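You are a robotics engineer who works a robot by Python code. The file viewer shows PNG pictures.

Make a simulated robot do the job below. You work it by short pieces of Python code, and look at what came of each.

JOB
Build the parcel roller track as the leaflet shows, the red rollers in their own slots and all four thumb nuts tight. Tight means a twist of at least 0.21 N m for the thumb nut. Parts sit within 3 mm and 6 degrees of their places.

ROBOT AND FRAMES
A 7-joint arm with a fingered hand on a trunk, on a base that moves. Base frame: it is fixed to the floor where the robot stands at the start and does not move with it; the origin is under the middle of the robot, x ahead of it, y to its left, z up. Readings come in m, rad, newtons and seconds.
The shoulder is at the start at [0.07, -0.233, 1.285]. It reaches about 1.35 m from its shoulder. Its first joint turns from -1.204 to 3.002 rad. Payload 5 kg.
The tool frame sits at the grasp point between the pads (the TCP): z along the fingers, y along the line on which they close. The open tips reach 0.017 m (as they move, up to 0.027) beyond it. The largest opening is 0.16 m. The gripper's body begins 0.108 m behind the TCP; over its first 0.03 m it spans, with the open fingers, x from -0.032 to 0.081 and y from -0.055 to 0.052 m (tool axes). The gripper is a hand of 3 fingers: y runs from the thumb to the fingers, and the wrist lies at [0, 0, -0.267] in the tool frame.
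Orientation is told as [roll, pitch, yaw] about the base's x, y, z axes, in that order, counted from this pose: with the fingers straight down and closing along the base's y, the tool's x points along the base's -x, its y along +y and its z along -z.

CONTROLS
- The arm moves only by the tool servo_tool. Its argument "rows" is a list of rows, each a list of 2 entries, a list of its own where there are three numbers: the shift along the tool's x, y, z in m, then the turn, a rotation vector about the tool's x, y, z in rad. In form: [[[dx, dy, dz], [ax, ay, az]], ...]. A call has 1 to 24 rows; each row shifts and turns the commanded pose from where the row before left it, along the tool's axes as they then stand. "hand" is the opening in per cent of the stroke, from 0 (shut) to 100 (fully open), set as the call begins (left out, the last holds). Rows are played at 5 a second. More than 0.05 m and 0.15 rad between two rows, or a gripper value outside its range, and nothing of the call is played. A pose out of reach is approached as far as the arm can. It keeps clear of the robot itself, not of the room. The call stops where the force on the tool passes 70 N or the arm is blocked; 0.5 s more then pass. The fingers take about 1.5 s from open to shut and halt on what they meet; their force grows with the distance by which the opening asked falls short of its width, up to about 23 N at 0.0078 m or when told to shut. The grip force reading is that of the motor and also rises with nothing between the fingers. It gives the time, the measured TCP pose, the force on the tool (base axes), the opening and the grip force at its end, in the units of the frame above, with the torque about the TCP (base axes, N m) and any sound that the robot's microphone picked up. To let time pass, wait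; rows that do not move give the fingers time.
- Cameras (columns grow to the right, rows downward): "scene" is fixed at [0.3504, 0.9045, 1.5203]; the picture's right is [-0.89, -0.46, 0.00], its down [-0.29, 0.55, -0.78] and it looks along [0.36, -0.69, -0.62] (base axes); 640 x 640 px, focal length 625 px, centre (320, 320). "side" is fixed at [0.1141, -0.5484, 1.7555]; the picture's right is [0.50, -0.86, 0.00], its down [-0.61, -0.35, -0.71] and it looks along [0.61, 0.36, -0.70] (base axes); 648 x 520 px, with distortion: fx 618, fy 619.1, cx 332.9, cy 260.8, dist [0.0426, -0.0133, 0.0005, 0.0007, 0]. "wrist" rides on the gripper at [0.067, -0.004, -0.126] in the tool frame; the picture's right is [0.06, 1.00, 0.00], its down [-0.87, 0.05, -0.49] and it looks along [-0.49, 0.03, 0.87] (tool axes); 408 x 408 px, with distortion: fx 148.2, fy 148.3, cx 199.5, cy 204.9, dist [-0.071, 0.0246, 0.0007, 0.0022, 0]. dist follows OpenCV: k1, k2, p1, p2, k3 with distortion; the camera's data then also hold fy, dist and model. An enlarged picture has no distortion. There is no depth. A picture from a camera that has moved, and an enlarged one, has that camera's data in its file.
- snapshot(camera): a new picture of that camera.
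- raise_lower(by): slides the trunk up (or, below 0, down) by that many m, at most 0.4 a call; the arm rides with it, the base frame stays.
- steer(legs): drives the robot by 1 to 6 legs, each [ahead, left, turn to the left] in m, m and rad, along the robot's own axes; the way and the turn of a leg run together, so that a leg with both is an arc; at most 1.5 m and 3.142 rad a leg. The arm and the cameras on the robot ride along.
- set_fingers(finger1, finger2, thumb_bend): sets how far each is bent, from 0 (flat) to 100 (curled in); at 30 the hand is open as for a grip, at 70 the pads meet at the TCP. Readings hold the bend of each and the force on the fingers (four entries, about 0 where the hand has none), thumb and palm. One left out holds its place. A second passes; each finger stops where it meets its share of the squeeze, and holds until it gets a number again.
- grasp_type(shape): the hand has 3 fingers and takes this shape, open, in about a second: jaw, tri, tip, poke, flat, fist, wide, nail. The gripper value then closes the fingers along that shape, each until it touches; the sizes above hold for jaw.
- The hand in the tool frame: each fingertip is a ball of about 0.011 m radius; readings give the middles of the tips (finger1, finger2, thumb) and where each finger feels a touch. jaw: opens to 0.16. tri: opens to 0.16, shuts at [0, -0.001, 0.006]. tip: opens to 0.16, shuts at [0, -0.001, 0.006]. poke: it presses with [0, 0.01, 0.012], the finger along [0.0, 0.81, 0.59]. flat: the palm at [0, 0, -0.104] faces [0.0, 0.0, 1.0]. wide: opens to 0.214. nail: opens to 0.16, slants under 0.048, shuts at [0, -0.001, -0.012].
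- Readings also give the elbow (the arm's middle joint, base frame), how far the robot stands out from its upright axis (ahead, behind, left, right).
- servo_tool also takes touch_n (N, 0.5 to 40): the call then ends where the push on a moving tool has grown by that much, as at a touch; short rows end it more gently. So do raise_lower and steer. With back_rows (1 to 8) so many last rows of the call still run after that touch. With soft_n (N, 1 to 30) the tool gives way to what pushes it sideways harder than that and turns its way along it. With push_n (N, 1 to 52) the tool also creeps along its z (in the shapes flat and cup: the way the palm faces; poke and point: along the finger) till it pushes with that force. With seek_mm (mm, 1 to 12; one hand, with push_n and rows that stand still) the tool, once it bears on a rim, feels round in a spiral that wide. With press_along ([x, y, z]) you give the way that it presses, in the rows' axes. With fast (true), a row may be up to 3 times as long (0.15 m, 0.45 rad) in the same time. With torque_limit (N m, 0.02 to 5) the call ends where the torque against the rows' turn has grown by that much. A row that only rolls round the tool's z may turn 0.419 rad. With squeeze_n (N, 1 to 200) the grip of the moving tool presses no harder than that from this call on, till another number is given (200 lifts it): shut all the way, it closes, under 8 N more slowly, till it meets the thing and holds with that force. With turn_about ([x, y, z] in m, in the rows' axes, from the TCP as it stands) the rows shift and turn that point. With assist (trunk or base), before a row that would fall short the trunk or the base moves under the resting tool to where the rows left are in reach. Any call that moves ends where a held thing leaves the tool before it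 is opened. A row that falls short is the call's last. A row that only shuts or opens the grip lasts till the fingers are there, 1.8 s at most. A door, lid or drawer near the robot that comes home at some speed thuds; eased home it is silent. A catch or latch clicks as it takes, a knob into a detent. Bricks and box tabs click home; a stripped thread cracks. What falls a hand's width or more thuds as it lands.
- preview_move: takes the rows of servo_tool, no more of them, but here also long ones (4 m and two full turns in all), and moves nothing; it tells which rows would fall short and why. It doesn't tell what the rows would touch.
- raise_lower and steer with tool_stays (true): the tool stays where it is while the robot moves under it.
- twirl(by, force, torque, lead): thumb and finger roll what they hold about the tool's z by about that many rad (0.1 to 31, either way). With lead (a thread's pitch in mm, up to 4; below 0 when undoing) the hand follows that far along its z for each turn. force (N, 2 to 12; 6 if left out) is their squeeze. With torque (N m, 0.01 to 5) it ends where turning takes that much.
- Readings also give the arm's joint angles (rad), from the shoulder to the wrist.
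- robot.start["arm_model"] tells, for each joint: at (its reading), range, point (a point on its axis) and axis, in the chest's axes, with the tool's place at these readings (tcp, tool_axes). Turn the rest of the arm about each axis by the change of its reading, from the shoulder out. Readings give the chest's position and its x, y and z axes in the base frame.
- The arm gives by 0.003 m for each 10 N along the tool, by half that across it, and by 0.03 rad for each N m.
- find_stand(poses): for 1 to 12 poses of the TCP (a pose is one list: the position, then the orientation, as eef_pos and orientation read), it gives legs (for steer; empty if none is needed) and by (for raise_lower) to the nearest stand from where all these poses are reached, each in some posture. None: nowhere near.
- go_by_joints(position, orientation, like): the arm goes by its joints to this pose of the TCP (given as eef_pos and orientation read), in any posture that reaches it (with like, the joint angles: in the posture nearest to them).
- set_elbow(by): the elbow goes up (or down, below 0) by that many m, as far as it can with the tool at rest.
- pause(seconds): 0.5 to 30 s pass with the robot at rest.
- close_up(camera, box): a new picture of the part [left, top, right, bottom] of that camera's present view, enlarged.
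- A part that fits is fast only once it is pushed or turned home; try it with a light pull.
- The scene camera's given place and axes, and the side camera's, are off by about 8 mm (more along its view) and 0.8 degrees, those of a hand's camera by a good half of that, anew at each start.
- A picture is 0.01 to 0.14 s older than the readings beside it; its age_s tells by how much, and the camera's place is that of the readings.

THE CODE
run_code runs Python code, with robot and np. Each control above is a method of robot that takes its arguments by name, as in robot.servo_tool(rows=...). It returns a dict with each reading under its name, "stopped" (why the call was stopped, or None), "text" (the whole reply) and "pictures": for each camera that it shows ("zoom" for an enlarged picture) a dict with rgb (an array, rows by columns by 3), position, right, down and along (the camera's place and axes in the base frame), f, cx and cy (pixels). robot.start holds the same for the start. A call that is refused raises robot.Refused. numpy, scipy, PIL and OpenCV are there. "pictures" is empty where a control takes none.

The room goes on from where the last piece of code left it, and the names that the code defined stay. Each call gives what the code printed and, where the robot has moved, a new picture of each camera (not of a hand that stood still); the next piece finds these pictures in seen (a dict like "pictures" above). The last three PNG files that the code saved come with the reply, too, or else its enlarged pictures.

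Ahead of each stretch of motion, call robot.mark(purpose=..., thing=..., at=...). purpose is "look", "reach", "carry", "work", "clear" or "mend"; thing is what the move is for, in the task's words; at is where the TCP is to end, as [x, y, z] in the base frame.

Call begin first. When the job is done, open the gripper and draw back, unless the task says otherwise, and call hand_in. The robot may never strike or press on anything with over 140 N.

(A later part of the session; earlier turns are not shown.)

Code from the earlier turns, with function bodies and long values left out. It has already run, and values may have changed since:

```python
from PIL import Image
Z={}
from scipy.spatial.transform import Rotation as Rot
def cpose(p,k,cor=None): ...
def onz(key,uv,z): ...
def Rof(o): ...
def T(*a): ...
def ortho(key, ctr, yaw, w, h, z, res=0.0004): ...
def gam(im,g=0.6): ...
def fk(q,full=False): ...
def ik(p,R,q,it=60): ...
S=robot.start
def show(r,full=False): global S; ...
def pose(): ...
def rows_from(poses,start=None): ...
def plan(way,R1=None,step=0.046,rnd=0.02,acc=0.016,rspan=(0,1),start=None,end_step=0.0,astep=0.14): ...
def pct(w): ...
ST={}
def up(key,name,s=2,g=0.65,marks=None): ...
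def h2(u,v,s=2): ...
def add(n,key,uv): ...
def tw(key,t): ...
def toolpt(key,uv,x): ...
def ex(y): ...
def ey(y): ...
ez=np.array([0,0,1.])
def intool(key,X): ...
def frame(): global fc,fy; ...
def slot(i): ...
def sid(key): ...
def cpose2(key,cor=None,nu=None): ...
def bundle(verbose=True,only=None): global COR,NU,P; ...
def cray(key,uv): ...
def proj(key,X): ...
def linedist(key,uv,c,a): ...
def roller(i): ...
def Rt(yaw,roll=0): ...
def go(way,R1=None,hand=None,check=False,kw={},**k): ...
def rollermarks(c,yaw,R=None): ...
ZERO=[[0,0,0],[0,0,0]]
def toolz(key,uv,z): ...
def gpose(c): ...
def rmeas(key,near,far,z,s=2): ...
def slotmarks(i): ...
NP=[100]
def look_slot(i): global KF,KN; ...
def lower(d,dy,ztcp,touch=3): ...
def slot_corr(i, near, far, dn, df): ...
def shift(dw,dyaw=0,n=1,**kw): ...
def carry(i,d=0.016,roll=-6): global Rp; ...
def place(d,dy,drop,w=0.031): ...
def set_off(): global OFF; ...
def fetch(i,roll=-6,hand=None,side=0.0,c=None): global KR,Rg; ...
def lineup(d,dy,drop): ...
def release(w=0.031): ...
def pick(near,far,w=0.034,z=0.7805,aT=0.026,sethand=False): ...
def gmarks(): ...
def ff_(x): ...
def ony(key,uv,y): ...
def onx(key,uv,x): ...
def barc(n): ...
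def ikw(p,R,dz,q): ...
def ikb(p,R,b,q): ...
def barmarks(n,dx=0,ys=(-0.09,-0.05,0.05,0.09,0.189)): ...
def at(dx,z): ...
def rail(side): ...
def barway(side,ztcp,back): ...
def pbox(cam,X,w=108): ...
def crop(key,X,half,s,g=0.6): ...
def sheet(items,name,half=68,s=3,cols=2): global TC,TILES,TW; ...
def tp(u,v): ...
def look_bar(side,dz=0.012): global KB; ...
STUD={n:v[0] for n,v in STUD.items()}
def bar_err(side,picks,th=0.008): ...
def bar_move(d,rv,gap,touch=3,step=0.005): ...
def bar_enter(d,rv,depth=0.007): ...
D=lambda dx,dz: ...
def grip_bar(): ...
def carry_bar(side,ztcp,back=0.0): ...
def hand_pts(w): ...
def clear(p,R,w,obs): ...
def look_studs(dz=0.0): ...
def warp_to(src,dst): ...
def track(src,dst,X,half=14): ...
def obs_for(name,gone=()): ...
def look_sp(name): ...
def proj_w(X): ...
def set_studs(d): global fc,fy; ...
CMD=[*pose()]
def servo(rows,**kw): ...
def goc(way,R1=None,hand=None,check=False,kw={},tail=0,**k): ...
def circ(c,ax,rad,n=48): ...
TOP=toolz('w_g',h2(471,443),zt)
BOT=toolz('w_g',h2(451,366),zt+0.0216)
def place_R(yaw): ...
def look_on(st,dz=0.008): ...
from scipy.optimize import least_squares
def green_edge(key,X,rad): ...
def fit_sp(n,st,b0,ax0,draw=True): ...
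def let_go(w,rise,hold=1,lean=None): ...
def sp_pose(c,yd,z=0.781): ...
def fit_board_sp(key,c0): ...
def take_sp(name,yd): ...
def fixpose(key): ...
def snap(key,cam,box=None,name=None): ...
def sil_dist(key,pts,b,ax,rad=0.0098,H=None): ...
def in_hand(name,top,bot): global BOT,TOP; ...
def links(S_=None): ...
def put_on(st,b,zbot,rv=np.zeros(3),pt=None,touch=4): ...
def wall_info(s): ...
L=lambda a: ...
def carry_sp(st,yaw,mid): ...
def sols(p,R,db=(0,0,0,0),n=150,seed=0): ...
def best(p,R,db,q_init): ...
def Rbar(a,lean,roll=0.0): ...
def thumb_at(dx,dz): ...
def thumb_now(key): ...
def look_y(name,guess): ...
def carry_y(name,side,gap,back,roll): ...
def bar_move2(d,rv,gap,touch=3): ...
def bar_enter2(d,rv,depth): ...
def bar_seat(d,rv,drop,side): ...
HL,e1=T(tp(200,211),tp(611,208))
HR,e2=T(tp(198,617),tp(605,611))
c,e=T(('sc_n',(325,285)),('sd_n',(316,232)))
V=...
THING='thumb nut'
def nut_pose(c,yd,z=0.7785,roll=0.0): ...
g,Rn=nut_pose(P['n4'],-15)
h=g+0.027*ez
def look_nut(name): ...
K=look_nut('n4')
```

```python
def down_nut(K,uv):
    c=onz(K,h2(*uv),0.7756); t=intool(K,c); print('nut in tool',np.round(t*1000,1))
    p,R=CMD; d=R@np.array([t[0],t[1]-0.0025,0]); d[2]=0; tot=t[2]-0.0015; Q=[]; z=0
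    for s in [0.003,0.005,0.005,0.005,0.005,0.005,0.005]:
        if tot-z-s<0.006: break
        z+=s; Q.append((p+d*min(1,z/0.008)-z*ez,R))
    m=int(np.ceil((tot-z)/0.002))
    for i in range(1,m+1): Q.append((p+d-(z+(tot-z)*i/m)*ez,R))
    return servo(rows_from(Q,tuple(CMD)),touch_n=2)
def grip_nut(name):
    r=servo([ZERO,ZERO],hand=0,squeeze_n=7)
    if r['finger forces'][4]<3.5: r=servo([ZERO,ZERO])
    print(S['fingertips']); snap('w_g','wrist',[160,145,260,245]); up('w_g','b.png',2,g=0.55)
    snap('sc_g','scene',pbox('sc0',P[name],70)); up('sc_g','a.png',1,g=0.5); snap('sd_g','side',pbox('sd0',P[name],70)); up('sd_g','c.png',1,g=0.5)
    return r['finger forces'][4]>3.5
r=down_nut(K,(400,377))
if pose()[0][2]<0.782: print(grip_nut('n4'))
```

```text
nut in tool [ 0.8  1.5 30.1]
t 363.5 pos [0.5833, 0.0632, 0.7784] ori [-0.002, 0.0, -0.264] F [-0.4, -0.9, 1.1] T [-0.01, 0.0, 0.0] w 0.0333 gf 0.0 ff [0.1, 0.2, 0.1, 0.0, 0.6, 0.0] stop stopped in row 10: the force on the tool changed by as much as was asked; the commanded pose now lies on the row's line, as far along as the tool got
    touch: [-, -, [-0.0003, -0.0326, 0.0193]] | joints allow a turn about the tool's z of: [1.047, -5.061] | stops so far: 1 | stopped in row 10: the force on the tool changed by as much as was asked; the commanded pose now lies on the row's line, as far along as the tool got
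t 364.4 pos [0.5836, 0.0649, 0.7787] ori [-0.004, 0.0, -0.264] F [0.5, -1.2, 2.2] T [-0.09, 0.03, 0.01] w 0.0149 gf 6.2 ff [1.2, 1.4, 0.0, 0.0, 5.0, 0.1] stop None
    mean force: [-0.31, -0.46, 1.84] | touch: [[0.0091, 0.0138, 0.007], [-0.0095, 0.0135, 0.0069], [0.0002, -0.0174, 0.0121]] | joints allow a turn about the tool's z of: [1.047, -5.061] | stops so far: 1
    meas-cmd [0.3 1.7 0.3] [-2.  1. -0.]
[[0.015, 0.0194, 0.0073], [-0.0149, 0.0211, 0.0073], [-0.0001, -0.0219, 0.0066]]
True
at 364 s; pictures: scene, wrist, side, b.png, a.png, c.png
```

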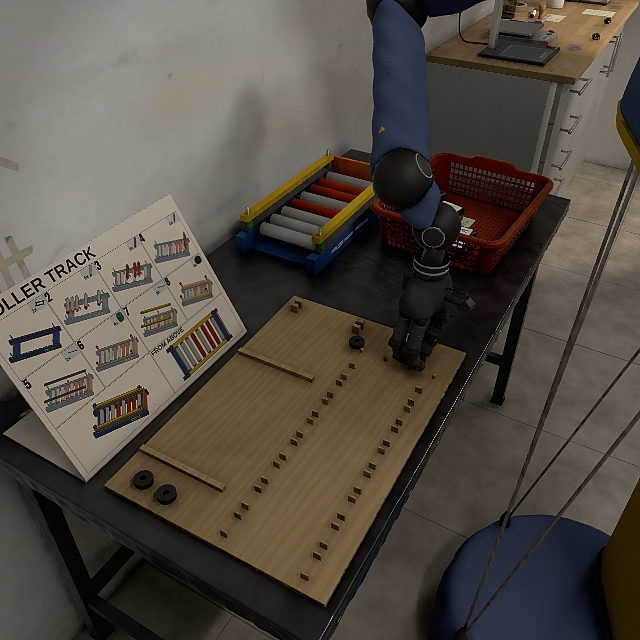

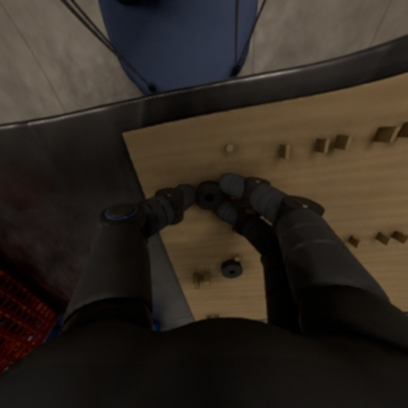

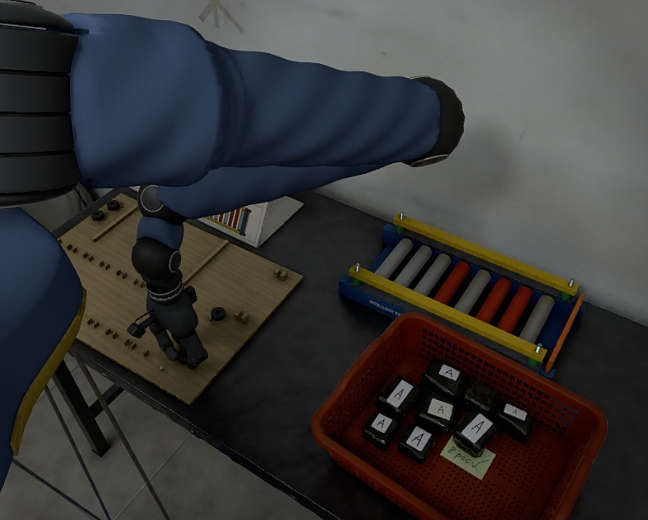

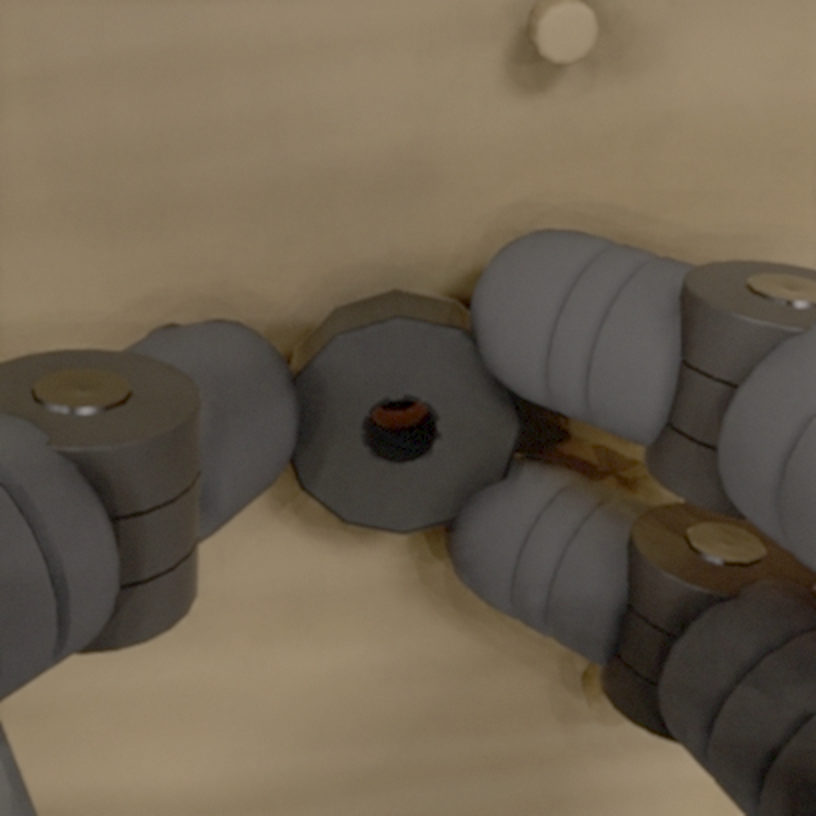

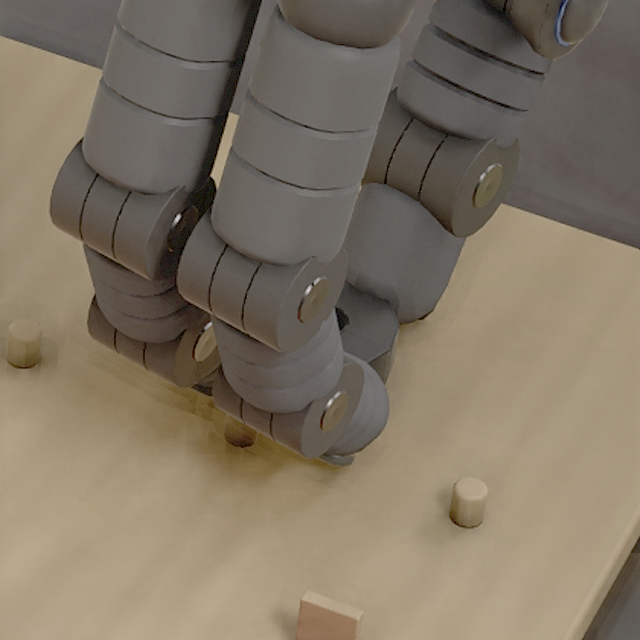

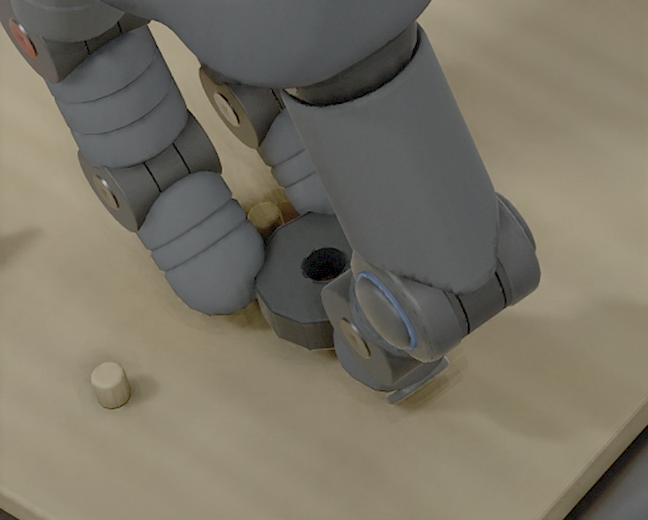

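```python
HN=0.0154
def nut_in_hand(name,uv):
    global TOP,BOT,RP
    zt=intool('w_g',P[name])[2]; TOP=toolz('w_g',h2(*uv),zt); R=CMD[1]; BOT=TOP+R.T@(-HN*ez); print(np.round(TOP*1000,1))
def look_n(st,dz):
    NP[0]+=1; n=NP[0]; X=STUD[st]+dz*ez
    snap('sc_o%d'%n,'scene',pbox('sc0',X)); snap('sd_o%d'%n,'side',pbox('sd0',X)); snap('w_o%d'%n,'wrist',[160,145,260,245])
    sheet([('sc_o%d'%n,X),('sd_o%d'%n,X)],'a.png',half=106,s=3); im=np.array(Image.open('a.png')); Image.fromarray(gam(im,0.8)).save('a.png')
    up('w_o%d'%n,'b.png',2,g=0.5,marks=[STUD[st]]); return 'w_o%d'%n
def carry_nut(st,Rp,mid,lift=0.04,gap=0.009,**k):
    tgt=STUD[st]-Rp@BOT; h=tgt+gap*ez
    robot.mark(purpose='carry',thing=THING,at=tgt.tolist())
    p=CMD[0]; m=np.array(mid[-1]); u=(m-h); u[2]=0; u/=np.linalg.norm(u)
    a=dict(step=0.049,acc=0.009,rnd=0.018,rspan=(0.1,0.92)); a.update(k)
    goc([p+lift*ez]+mid+[h+0.03*u+0.028*ez,h+0.014*ez,h],Rp,check=True,**a); print(S['joint angles'],S['fingertips'])
    return look_n(st,0.014)
nut_in_hand('n4',(401,427))
K=carry_nut('NL',Rt(np.radians(75)),[[0.66,0.02,0.88],[0.78,-0.06,0.912]])
```

```text
[1.2 1.3 2.9]
t 368.7 pos [0.9015, -0.1392, 0.8817] ori [-0.004, -0.006, 1.306] F [0.7, -0.8, -0.4] T [-0.01, 0.0, 0.0] w 0.0179 gf 7.0 ff [3.2, 3.2, 0.0, 0.0, 6.1, 0.0] stop None
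    touch: [[0.0092, 0.0136, 0.0062], [-0.01, 0.0142, 0.0067], [-0.0004, -0.0098, 0.0048]] | joints allow a turn about the tool's z of: [3.316, -2.793] | stops so far: 1
    meas-cmd [ 0.1  1.4 -1.5] [ 5. -5. -3.]
[1.442, 0.991, -2.047, 1.843, -1.016, -0.229, -0.195] [[0.0148, 0.0204, 0.0065], [-0.0147, 0.0199, 0.0063], [0.0001, -0.0204, 0.0048]]
at 369 s; pictures: scene, wrist, side, a.png, b.png
```

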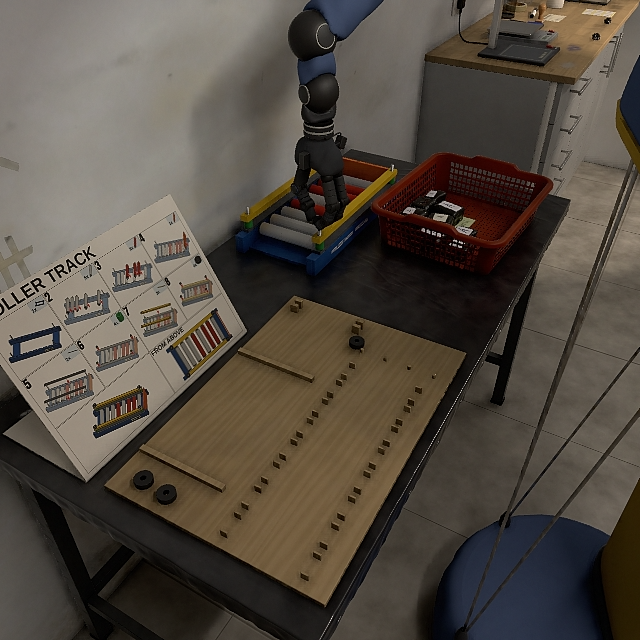

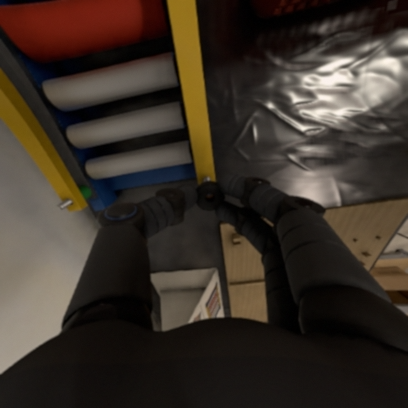

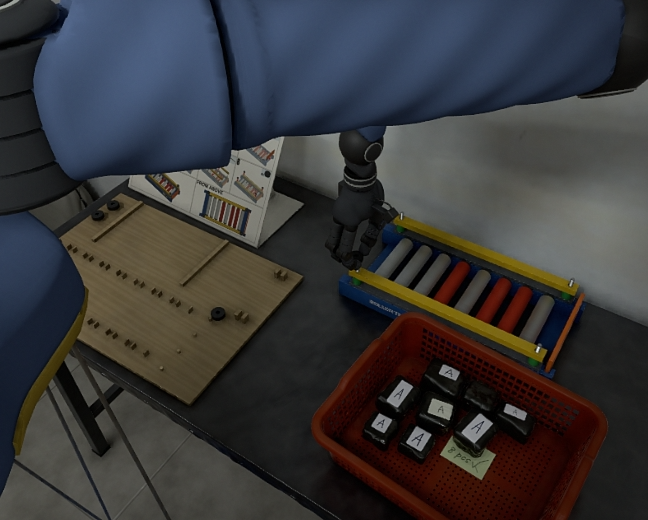

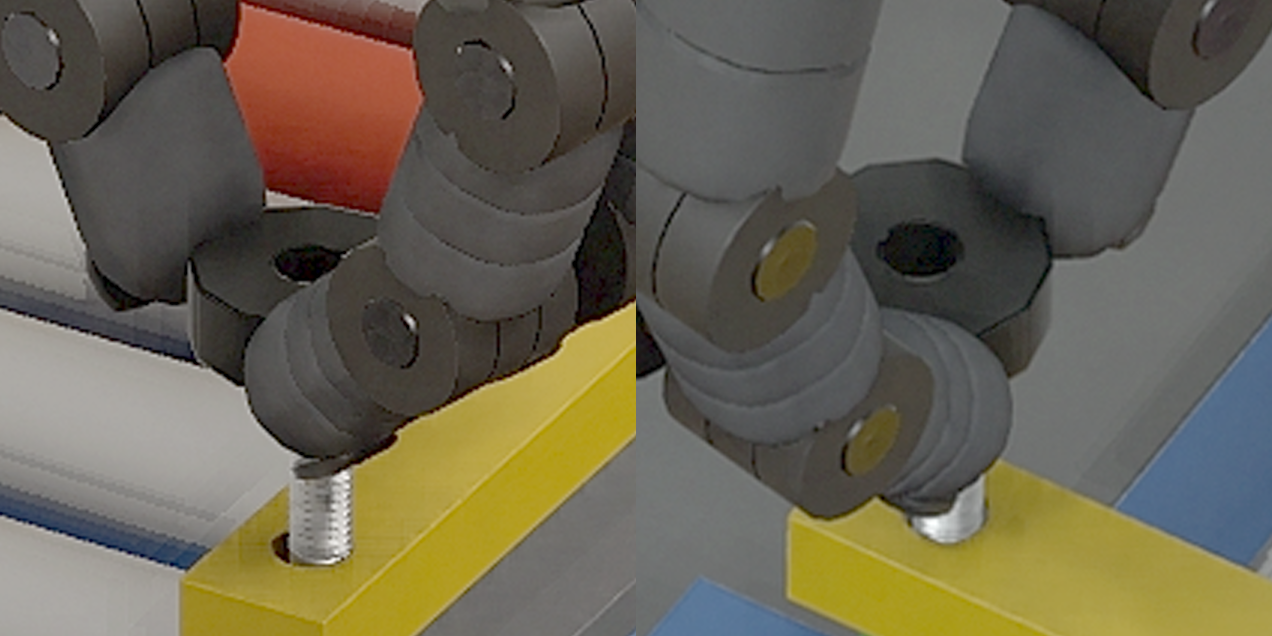

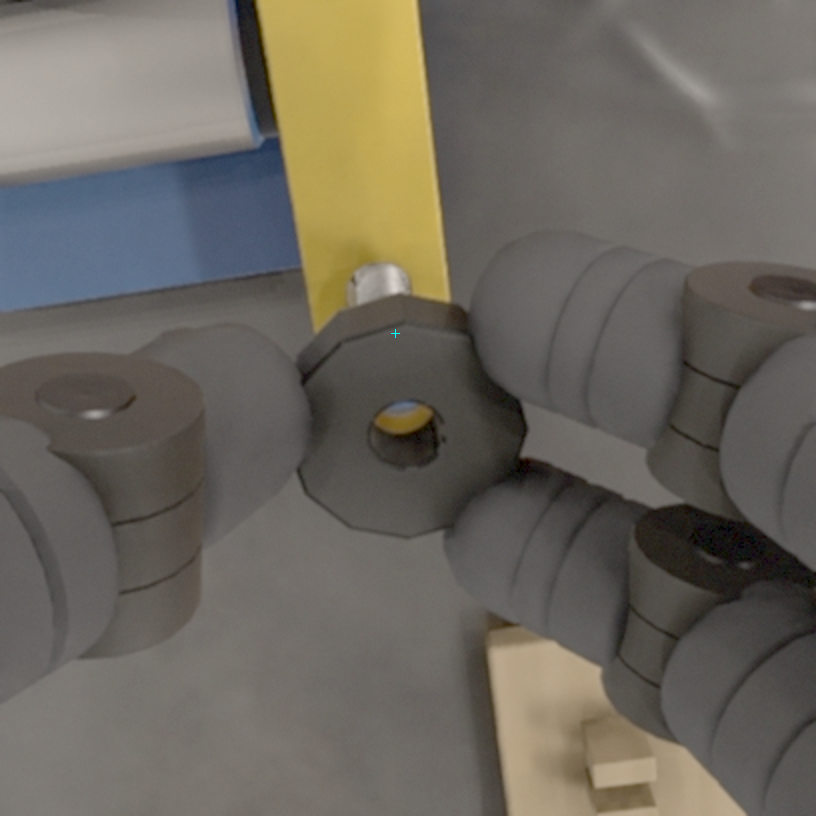

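```python
def nutV(c,tl,phi,R_=0.0149):
    Rm=Rot.from_rotvec([tl[0],tl[1],0]).as_matrix(); t=phi+np.arange(12)*np.pi/6
    return c+(Rm@np.stack([R_*np.cos(t),R_*np.sin(t),0*t])).T,Rm[:,2]
def fit_nut(st,K,hole_t,hole_w,cor_t,cor_w,draw=True):
    obs=[tp(*u_) for u_ in hole_t]; oc=[tp(*u_) for u_ in cor_t]
    rays=[(k,u_) for k,u_ in obs]+([(K,h2(*hole_w))] if len(obs)<2 else []); c0,e=T(*rays); best_=None
    for phi in np.arange(6)*np.pi/36:
        def res(x):
            c=c0+x[:3]*1e-3; V,ax=nutV(c,x[3:5]*0.01,x[5]*0.01); o=[]
            for k,u_ in obs: o+=list((proj(k,c)-u_)*1.5)
            for k,u_ in oc: D=proj(k,V)-u_; o+=list(D[np.argmin((D**2).sum(1))])
            sh=x[6:9]*1e-3
            o+=list((proj(K,c+sh)-h2(*hole_w))*0.7)
            for u_ in cor_w: D=proj(K,V+sh)-h2(*u_); o+=list(D[np.argmin((D**2).sum(1))]*0.8)
            return np.r_[o,x[6:9]*0.4,x[3:5]*0.15]
        r_=least_squares(res,[0,0,0,0,0,phi*100,0,0,0],loss='soft_l1')
        if best_ is None or r_.cost<best_.cost: best_=r_
    x=best_.x; c=c0+x[:3]*1e-3; V,ax=nutV(c,x[3:5]*0.01,x[5]*0.01); b=c-HN*ax
    print('top-stud',np.round((c-STUD[st])*1000,2),'bottom-stud',np.round((b-STUD[st])*1000,2),'axis',np.round(ax,3),'phi',round(np.degrees(x[5]*0.01)%30,1),'wrist shift',np.round(x[6:9],1),'cost',round(best_.cost,1),e)
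    return b,ax
b,ax=fit_nut('NL',K,[(316,263),(920,251)],(404,433),[(190,259),(202,292),(301,207),(935,159),(873,166),(1051,263),(1028,306),(976,336)],[(401,323),(526,429),(409,535),(351,527),(305,489),(341,342),(461,334)])
```

```text
top-stud [-1.2   3.87 23.74] bottom-stud [-1.52  3.8   8.34] axis [0.021 0.004 1.   ] phi 22.8 wrist shift [ 1.8  1.2 -3. ] cost 13.0 [0.1 0.1]
at 369 s; pictures: none, as the robot has not moved
```

```python
def set_nut(st,b,rv,depth=0.008,touch=3):
    p,R=CMD; R2=Rot.from_rotvec(rv).as_matrix()@R; d=STUD[st]-b-(R2-R)@BOT; gap=-d[2]; d[2]=0
    n=max(2,int(np.ceil(np.hypot(np.linalg.norm(d),gap-0.003)/0.003))); Q=[]
    for i in range(1,n+1):
        f_=min(1,i/(n-0.5)); Q.append((p+d*f_-ez*(gap-0.003)*i/n,Rot.from_rotvec(rv*f_).as_matrix()@R))
    q=Q[-1][0]; m=int(np.ceil((depth+0.003)/0.0014))
    for i in range(m): q=q-(depth+0.003)/m*ez; Q.append((q,R2))
    return servo(rows_from(Q,tuple(CMD)),touch_n=touch)
r=set_nut('NL',b,0.6*np.cross(ax,ez))
K=look_n('NL',0.006)
```

```text
t 370.8 pos [0.9044, -0.1432, 0.8739] ori [-0.01, -0.011, 1.307] F [0.0, -0.1, 0.8] T [0.03, 0.01, 0.0] w 0.0181 gf 7.5 ff [3.8, 4.0, 0.1, 0.0, 7.1, 0.0] stop stopped in row 8: the force on the tool changed by as much as was asked; the commanded pose now lies on the row's line, as far along as the tool got
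    touch: [[0.009, 0.0146, 0.0056], [-0.0091, 0.0142, 0.0059], [-0.0001, -0.0094, 0.0056]] | joints allow a turn about the tool's z of: [3.316, -2.793] | stops so far: 1 | stopped in row 8: the force on the tool changed by as much as was asked; the commanded pose now lies on the row's line, as far along as the tool got
at 371 s; pictures: scene, wrist, side, a.png, b.png
```

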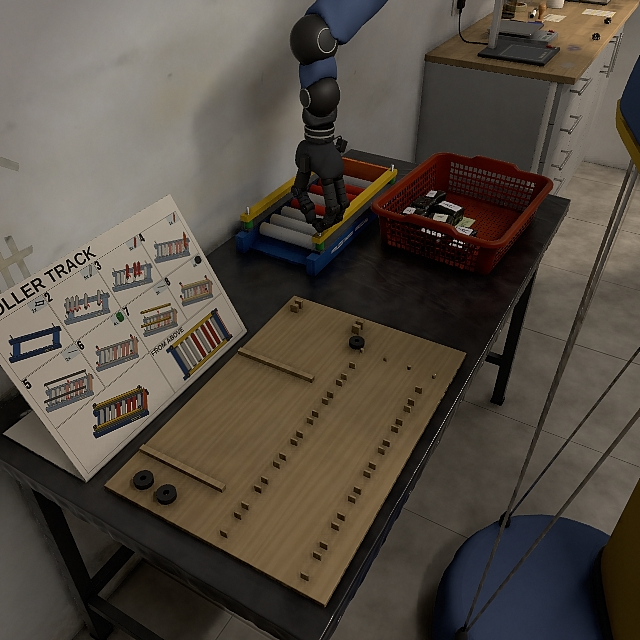

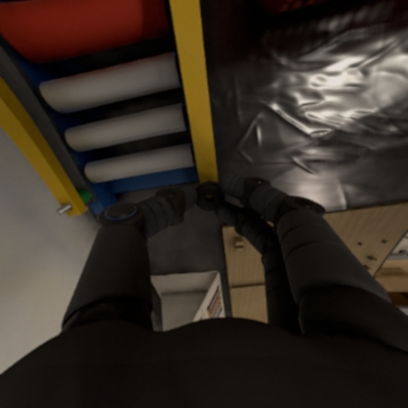

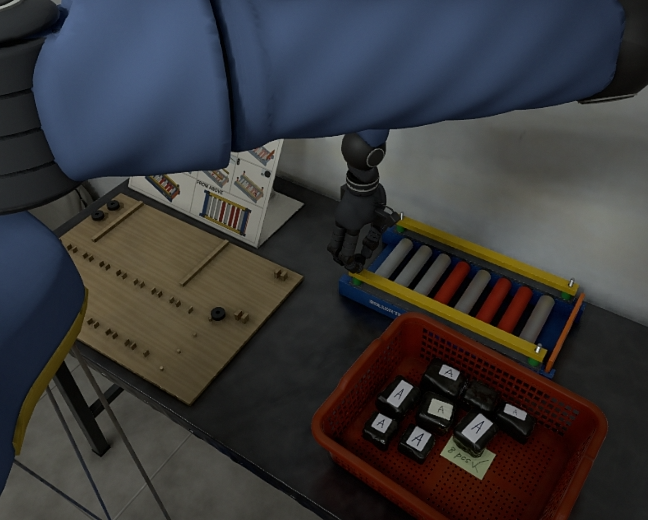

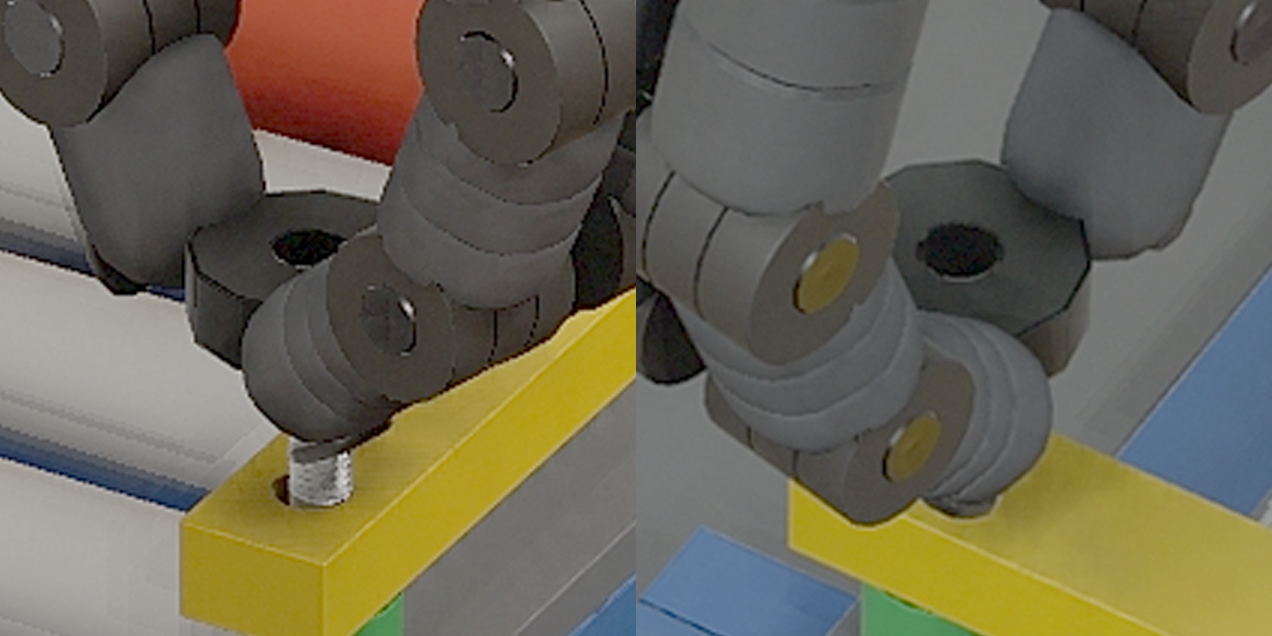

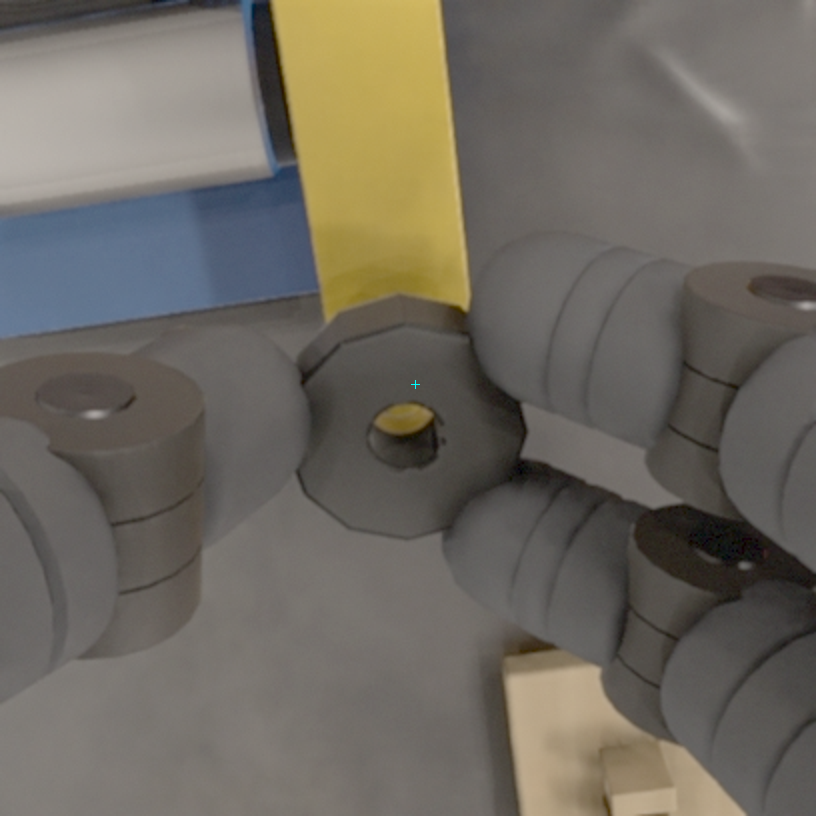

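```python
b,ax=fit_nut('NL',K,[(313,247),(959,251)],(404,434),[(188,242),(199,275),(323,190),(974,161),(912,168),(1089,264),(1066,307),(1014,337)],[(401,324),(526,430),(409,537),(351,529),(305,491),(341,343),(461,335)])
snap('w_z','wrist',[195,180,225,210]); up('w_z','b.png',2,g=0.45)
X=STUD['NL']+0.004*ez; snap('sc_z','scene',pbox('sc0',X,40)); up('sc_z','a.png',1,g=0.5,marks=[STUD['NL'],b])
```

```text
top-stud [ 0.96  0.11 15.65] bottom-stud [0.71 0.01 0.25] axis [0.016 0.007 1.   ] phi 22.5 wrist shift [ 1.1  0.2 -1.8] cost 5.5 [0.2 0.2]
at 371 s; pictures: b.png, a.png
```

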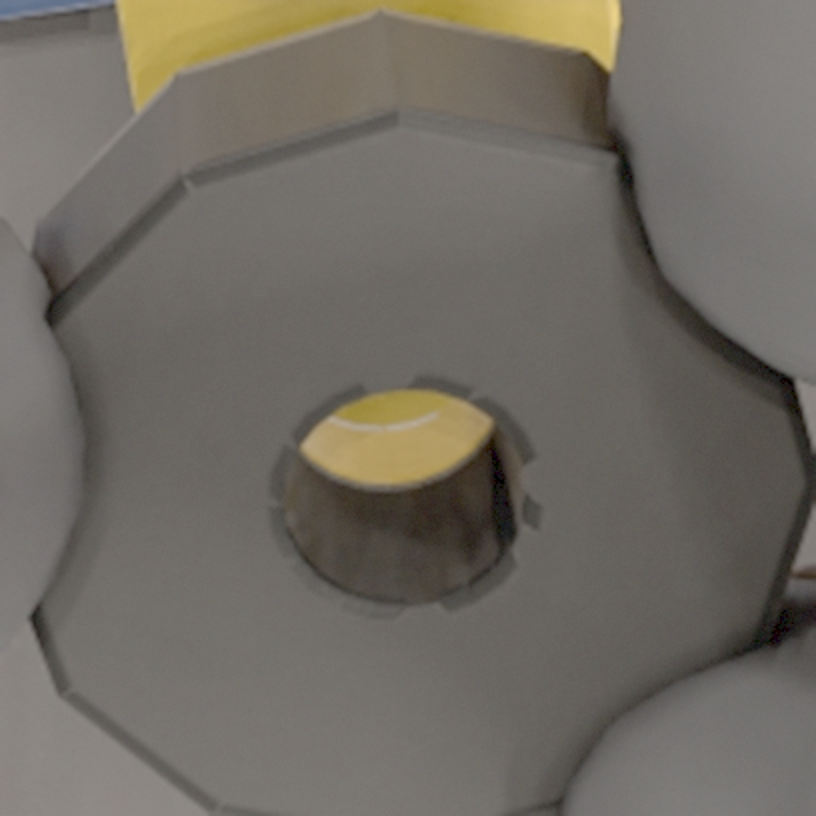

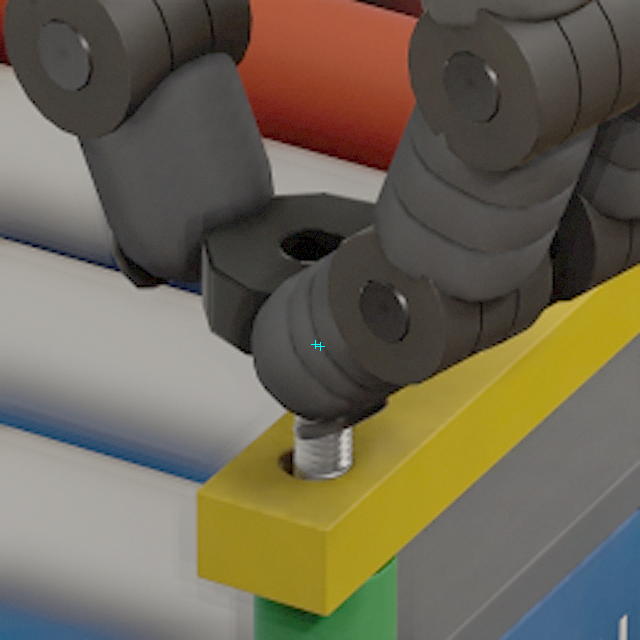

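```python
p=np.array(ST[K]['eef_pos']); R=pose()[1]
AXP=toolz(K,h2(404,434),TOP[2]); print(AXP)
robot.mark(purpose='work',thing=THING,at=(pose()[0]-0.001*ez).tolist())
rows=[[(R.T@np.array([-0.0007,0,0])).tolist(),[0,0,0]]]+[[[0,0,0],[0,0,a]] for a in(0.2,0.35,0.4,0.4,0.4,0.4,0.35,0.2)]
r=servo(rows,push_n=3,torque_limit=0.15,turn_about=[float(AXP[0]),float(AXP[1]),0.0]); print(r['text'])
K=look_n('NL',0.006)
```

```text
[0.0003 0.0017 0.0029]
t 373.7 pos [0.8982, -0.1418, 0.8655] ori [0.007, 0.005, -1.394] F [-4.5, -0.3, 0.5] T [0.02, 0.08, 0.0] w 0.0181 gf 7.3 ff [4.2, 3.4, 0.0, 0.1, 9.5, 0.0] stop None
    touch: [[0.0094, 0.0139, 0.0064], [-0.0092, 0.0127, 0.0052], [-0.0001, -0.0114, 0.0063]] | joints allow a turn about the tool's z of: [0.524, -5.585] | stops so far: 1
clock: 373.7
eef_pos: [0.8982, -0.1418, 0.8655]
orientation: [0.007, 0.005, -1.394]
ft_force: [-4.5, -0.3, 0.5]
wrist_torque: [0.02, 0.08, 0.0]
width: 0.0181
gripper_force: 7.3
shape: tip
bend: [66.0, 66.0, 66.0]
finger forces: [4.2, 3.4, 0.0, 0.1, 9.5, 0.0]
fingertips: [[0.016, 0.0191, 0.0063], [-0.0148, 0.0196, 0.0056], [-0.0004, -0.0214, 0.0046]]
touch: [[0.0094, 0.0139, 0.0064], [-0.0092, 0.0127, 0.0052], [-0.0001, -0.0114, 0.0063]]
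joint angles: [1.141, 1.037, -1.655, 1.812, -1.164, -0.323, 2.419]
elbow: [0.7263, -0.4981, 1.395]
joints allow a turn about the tool's z of: [0.524, -5.585]
trunk travel left (down, up): [-0.921, 0.019]
robot x, y, heading: [0.1726, 0.0601, 0.301]
stands out: [0.72, 0.28, 0.28, 0.792]
chest position: [0.1814, 0.0544, 1.5307]
chest axes: [[0.954, 0.2997, -0.0033], [-0.2996, 0.954, 0.0051], [0.0047, -0.0039, 1.0]]
stops so far: 1
at 374 s; pictures: scene, wrist, side, a.png, b.png
```

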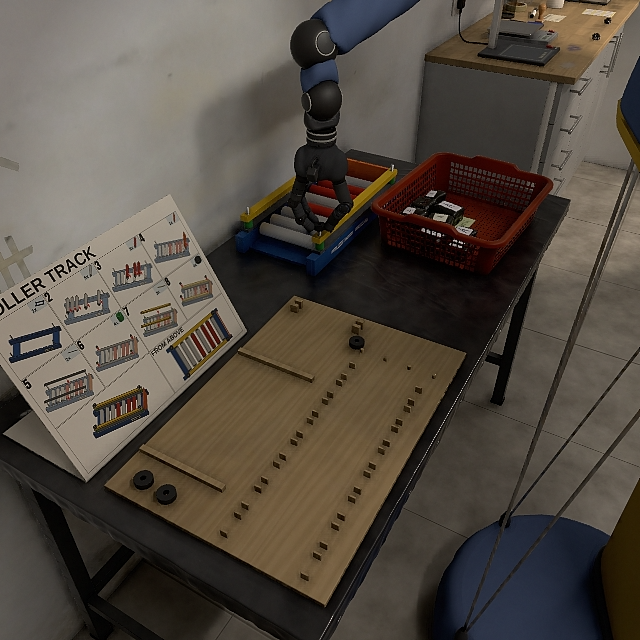

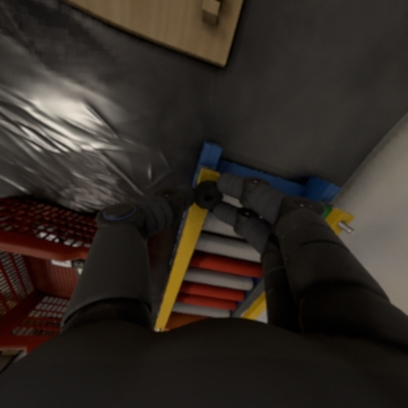

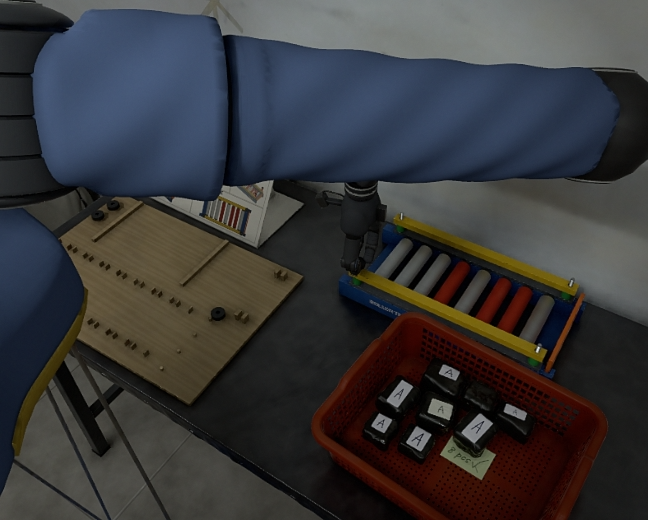

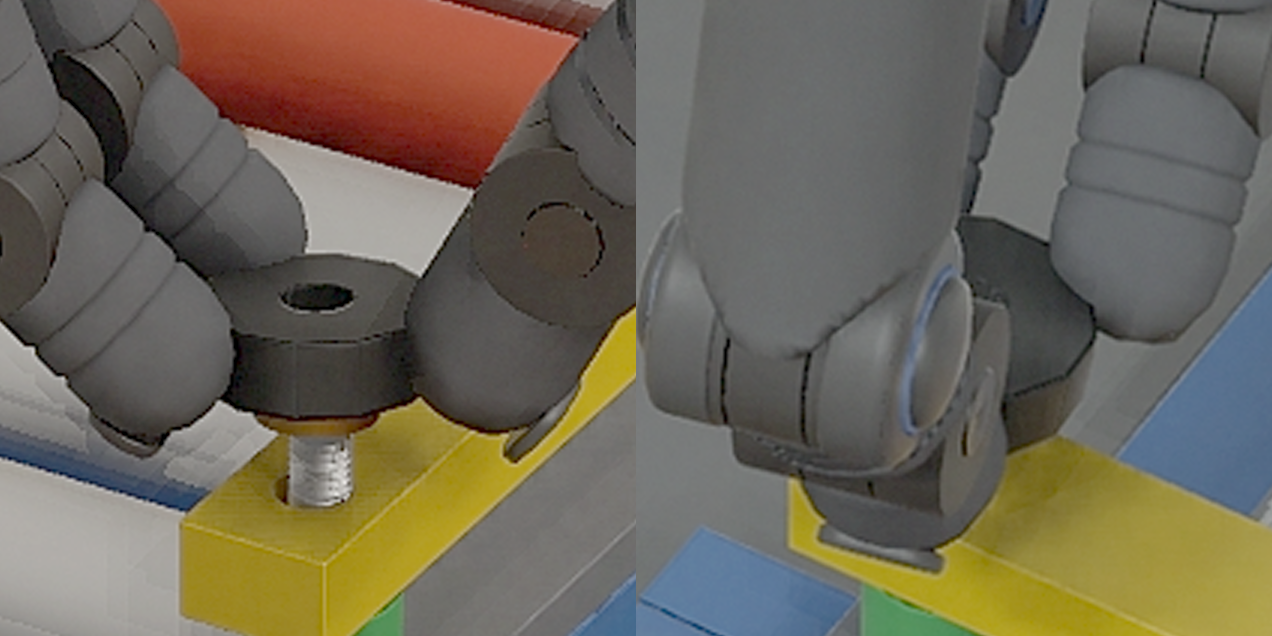

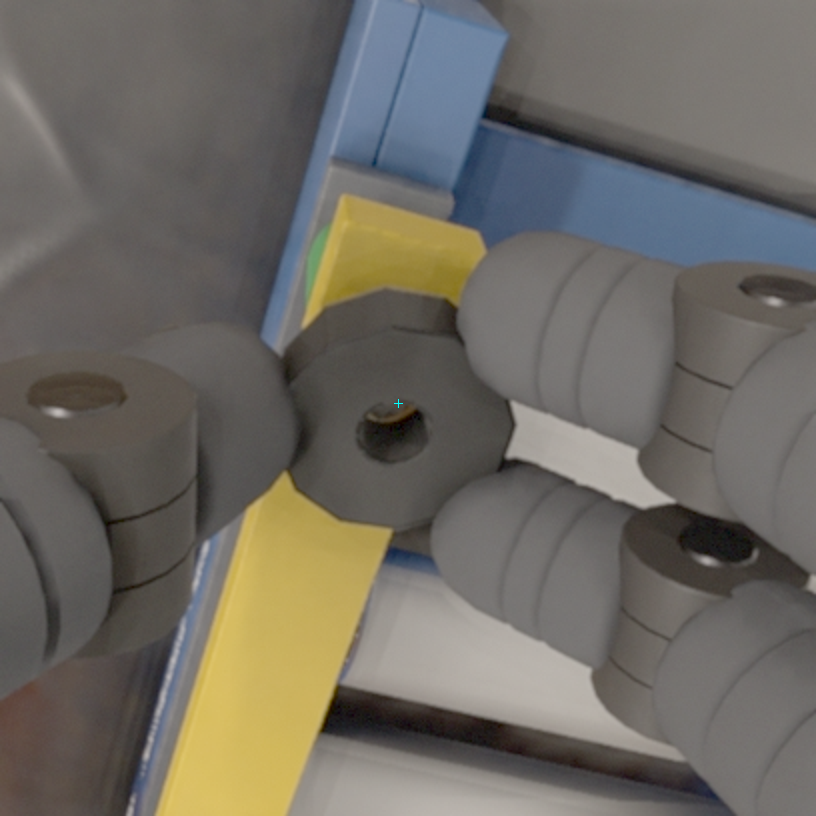

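```python
X=STUD['NL']+0.002*ez; snap('sc_z','scene',pbox('sc0',X,36)); up('sc_z','a.png',2,g=0.5)
snap('sd_z','side',pbox('sd0',X,36)); up('sd_z','c.png',1,g=0.5)
snap('w_z','wrist',[186,178,228,220]); up('w_z','b.png',2,g=0.45)
```

```text
at 374 s; pictures: a.png, c.png, b.png
```

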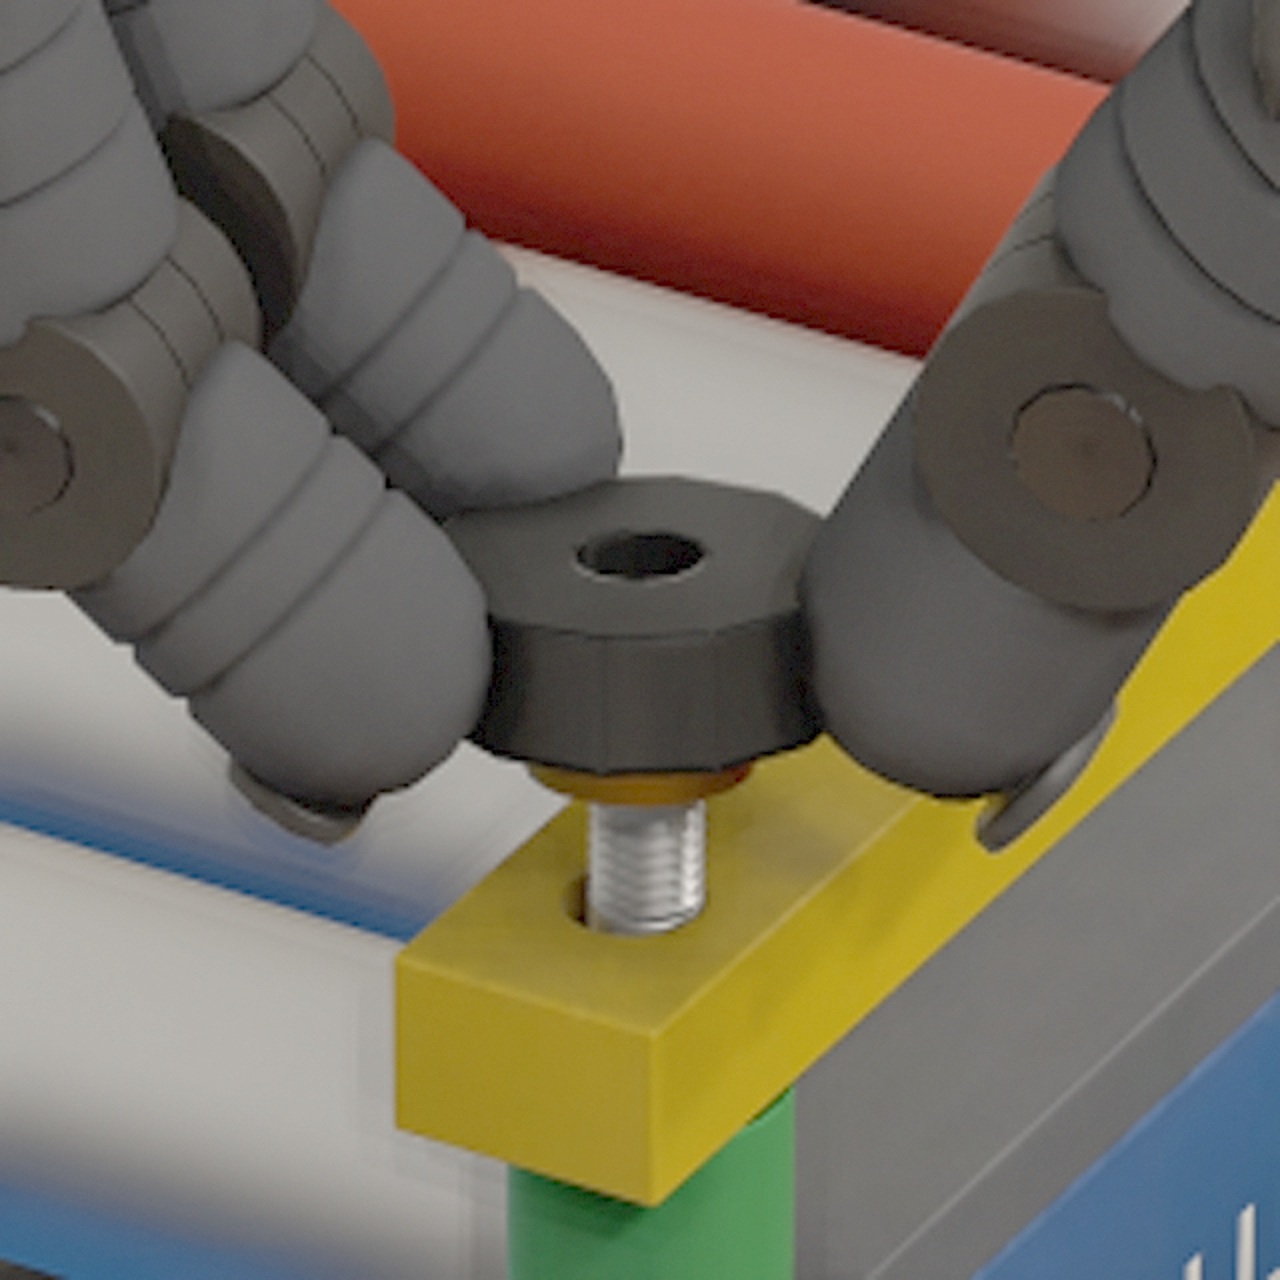

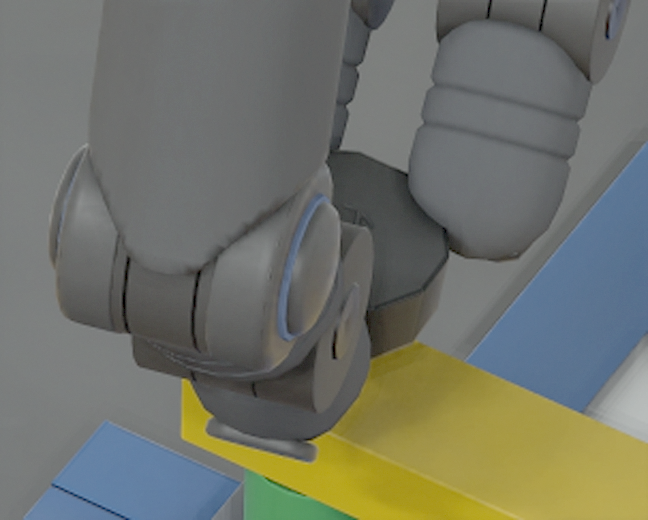

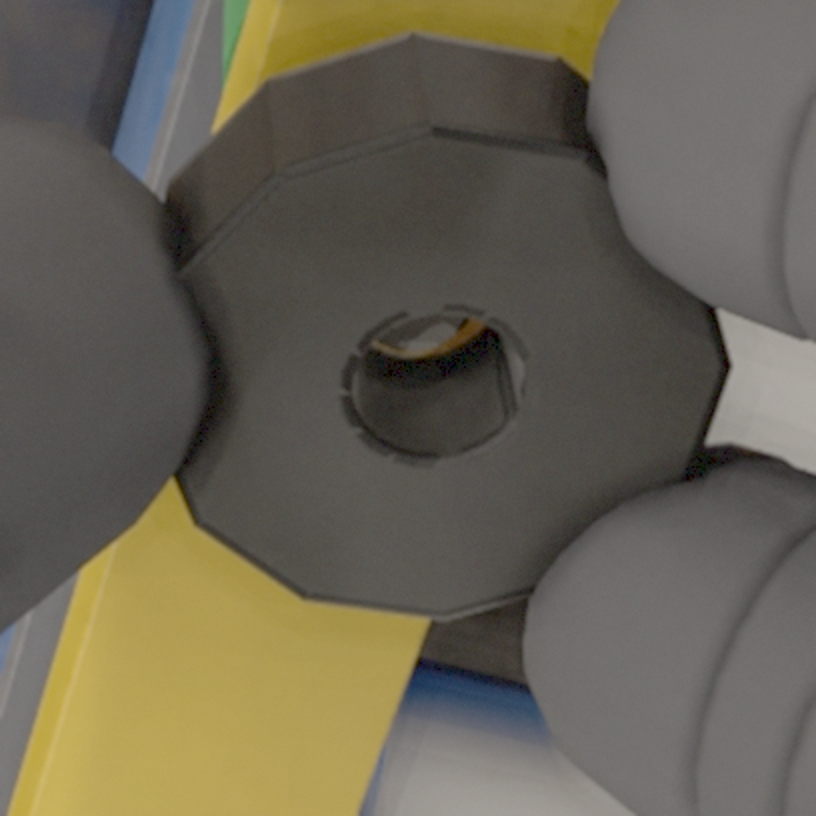

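```python
def fit_nut2(st,c0,pts,holes,wk):
    best_=None
    for phi in np.arange(6)*np.pi/36:
        def res(x):
            c=c0+x[:3]*1e-3; V,ax=nutV(c,x[3:5]*0.01,x[5]*0.01); o=[]
            for k,u_,dz in pts:
                sh=x[6:9]*1e-3*(k==wk); D=proj(k,V+sh-dz*ax)-u_; w_=np.linalg.norm(cray(k,u_)[0]-c)/Z[k]['f']*4000; o+=list(D[np.argmin((D**2).sum(1))]*w_*(1.5 if k==wk else 1))
            for k,u_ in holes:
                sh=x[6:9]*1e-3*(k==wk); w_=np.linalg.norm(cray(k,u_)[0]-c)/Z[k]['f']*4000; o+=list((proj(k,c+sh)-u_)*w_)
            return np.r_[o,x[6:9]*0.4,x[3:5]*0.05]
        r_=least_squares(res,[0,0,0,0,0,phi*100,0,0,0],loss='soft_l1')
        if best_ is None or r_.cost<best_.cost: best_=r_
    x=best_.x; c=c0+x[:3]*1e-3; V,ax=nutV(c,x[3:5]*0.01,x[5]*0.01); b=c-HN*ax
    print('top-stud',np.round((c-STUD[st])*1000,2),'bottom-stud',np.round((b-STUD[st])*1000,2),'axis',np.round(ax,3),'phi',round(np.degrees(x[5]*0.01)%30,1),'wrist shift',np.round(x[6:9],1),'cost',round(best_.cost,1))
    return b,ax
pts=[('sc_z',h2(*u_),0) for u_ in((603,636),(710,634),(791,611),(517,623),(675,476),(767,493))]+[('sc_z',h2(*u_),0.0098) for u_ in((605,772),(715,770),(797,748),(519,757))]
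pts+=[('w_z',h2(*u_),0) for u_ in((431,131),(281,177),(183,272),(197,521),(305,596),(443,618),(729,366),(585,157))]+[('w_z',h2(*u_),0.0098) for u_ in((414,33),(268,80),(558,58),(168,196))]
pts+=[('sd_z',u_,0) for u_ in((357,153),(449,256),(425,291))]
b,ax=fit_nut2('NL',STUD['NL']+0.0086*ez,pts,[('sc_z',h2(641,553)),('w_z',h2(433,385))],'w_z')
for hh in(0.014,0.016,0.018): 
    U=proj('sc_z',circ(b+(HN-hh)*ax,ax,0.008)); print(hh,U[:,1].max()*2,U[:,0].min()*2,U[:,0].max()*2)
```

```text
top-stud [ 0.9  -1.36  7.69] bottom-stud [-0.19  0.37 -7.57] axis [ 0.071 -0.112  0.991] phi 17.6 wrist shift [-0.9 -0.8 -3.2] cost 33.1
0.014 793.7162936015538 522.1186630866346 756.4249434277458
0.016 821.2011056717488 522.4229329146422 756.5549287667351
0.018 848.6448743847131 522.7267505688113 756.6847210158423
at 374 s; pictures: none, as the robot has not moved
```

```python
p,R=pose(); d=np.array([-0.0022,0.0017,0])
rows=[[(R.T@d/2).tolist(),[0,0,0]]]*2+[ZERO]*3
r=servo(rows,push_n=3)
def look_z(st,dz):
    X=STUD[st]+dz*ez; snap('sc_z','scene',pbox('sc0',X,36)); up('sc_z','a.png',2,g=0.5)
    snap('sd_z','side',pbox('sd0',X,36)); snap('w_z','wrist',[186,178,228,220]); up('w_z','b.png',2,g=0.45)
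look_z('NL',0.002)
```

```text
t 374.9 pos [0.8975, -0.1418, 0.8642] ori [0.009, 0.003, -1.388] F [-0.9, -1.1, 0.5] T [0.03, 0.06, -0.01] w 0.0179 gf 7.0 ff [3.9, 4.6, 0.1, 0.0, 7.8, 0.0] stop None
    mean force: [-1.0, -1.45, 0.6] | touch: [[0.0094, 0.0129, 0.0056], [-0.0088, 0.0132, 0.0052], [0.0001, -0.0107, 0.0048]] | joints allow a turn about the tool's z of: [0.524, -5.585] | stops so far: 1
at 375 s; pictures: scene, wrist, side, a.png, b.png
```

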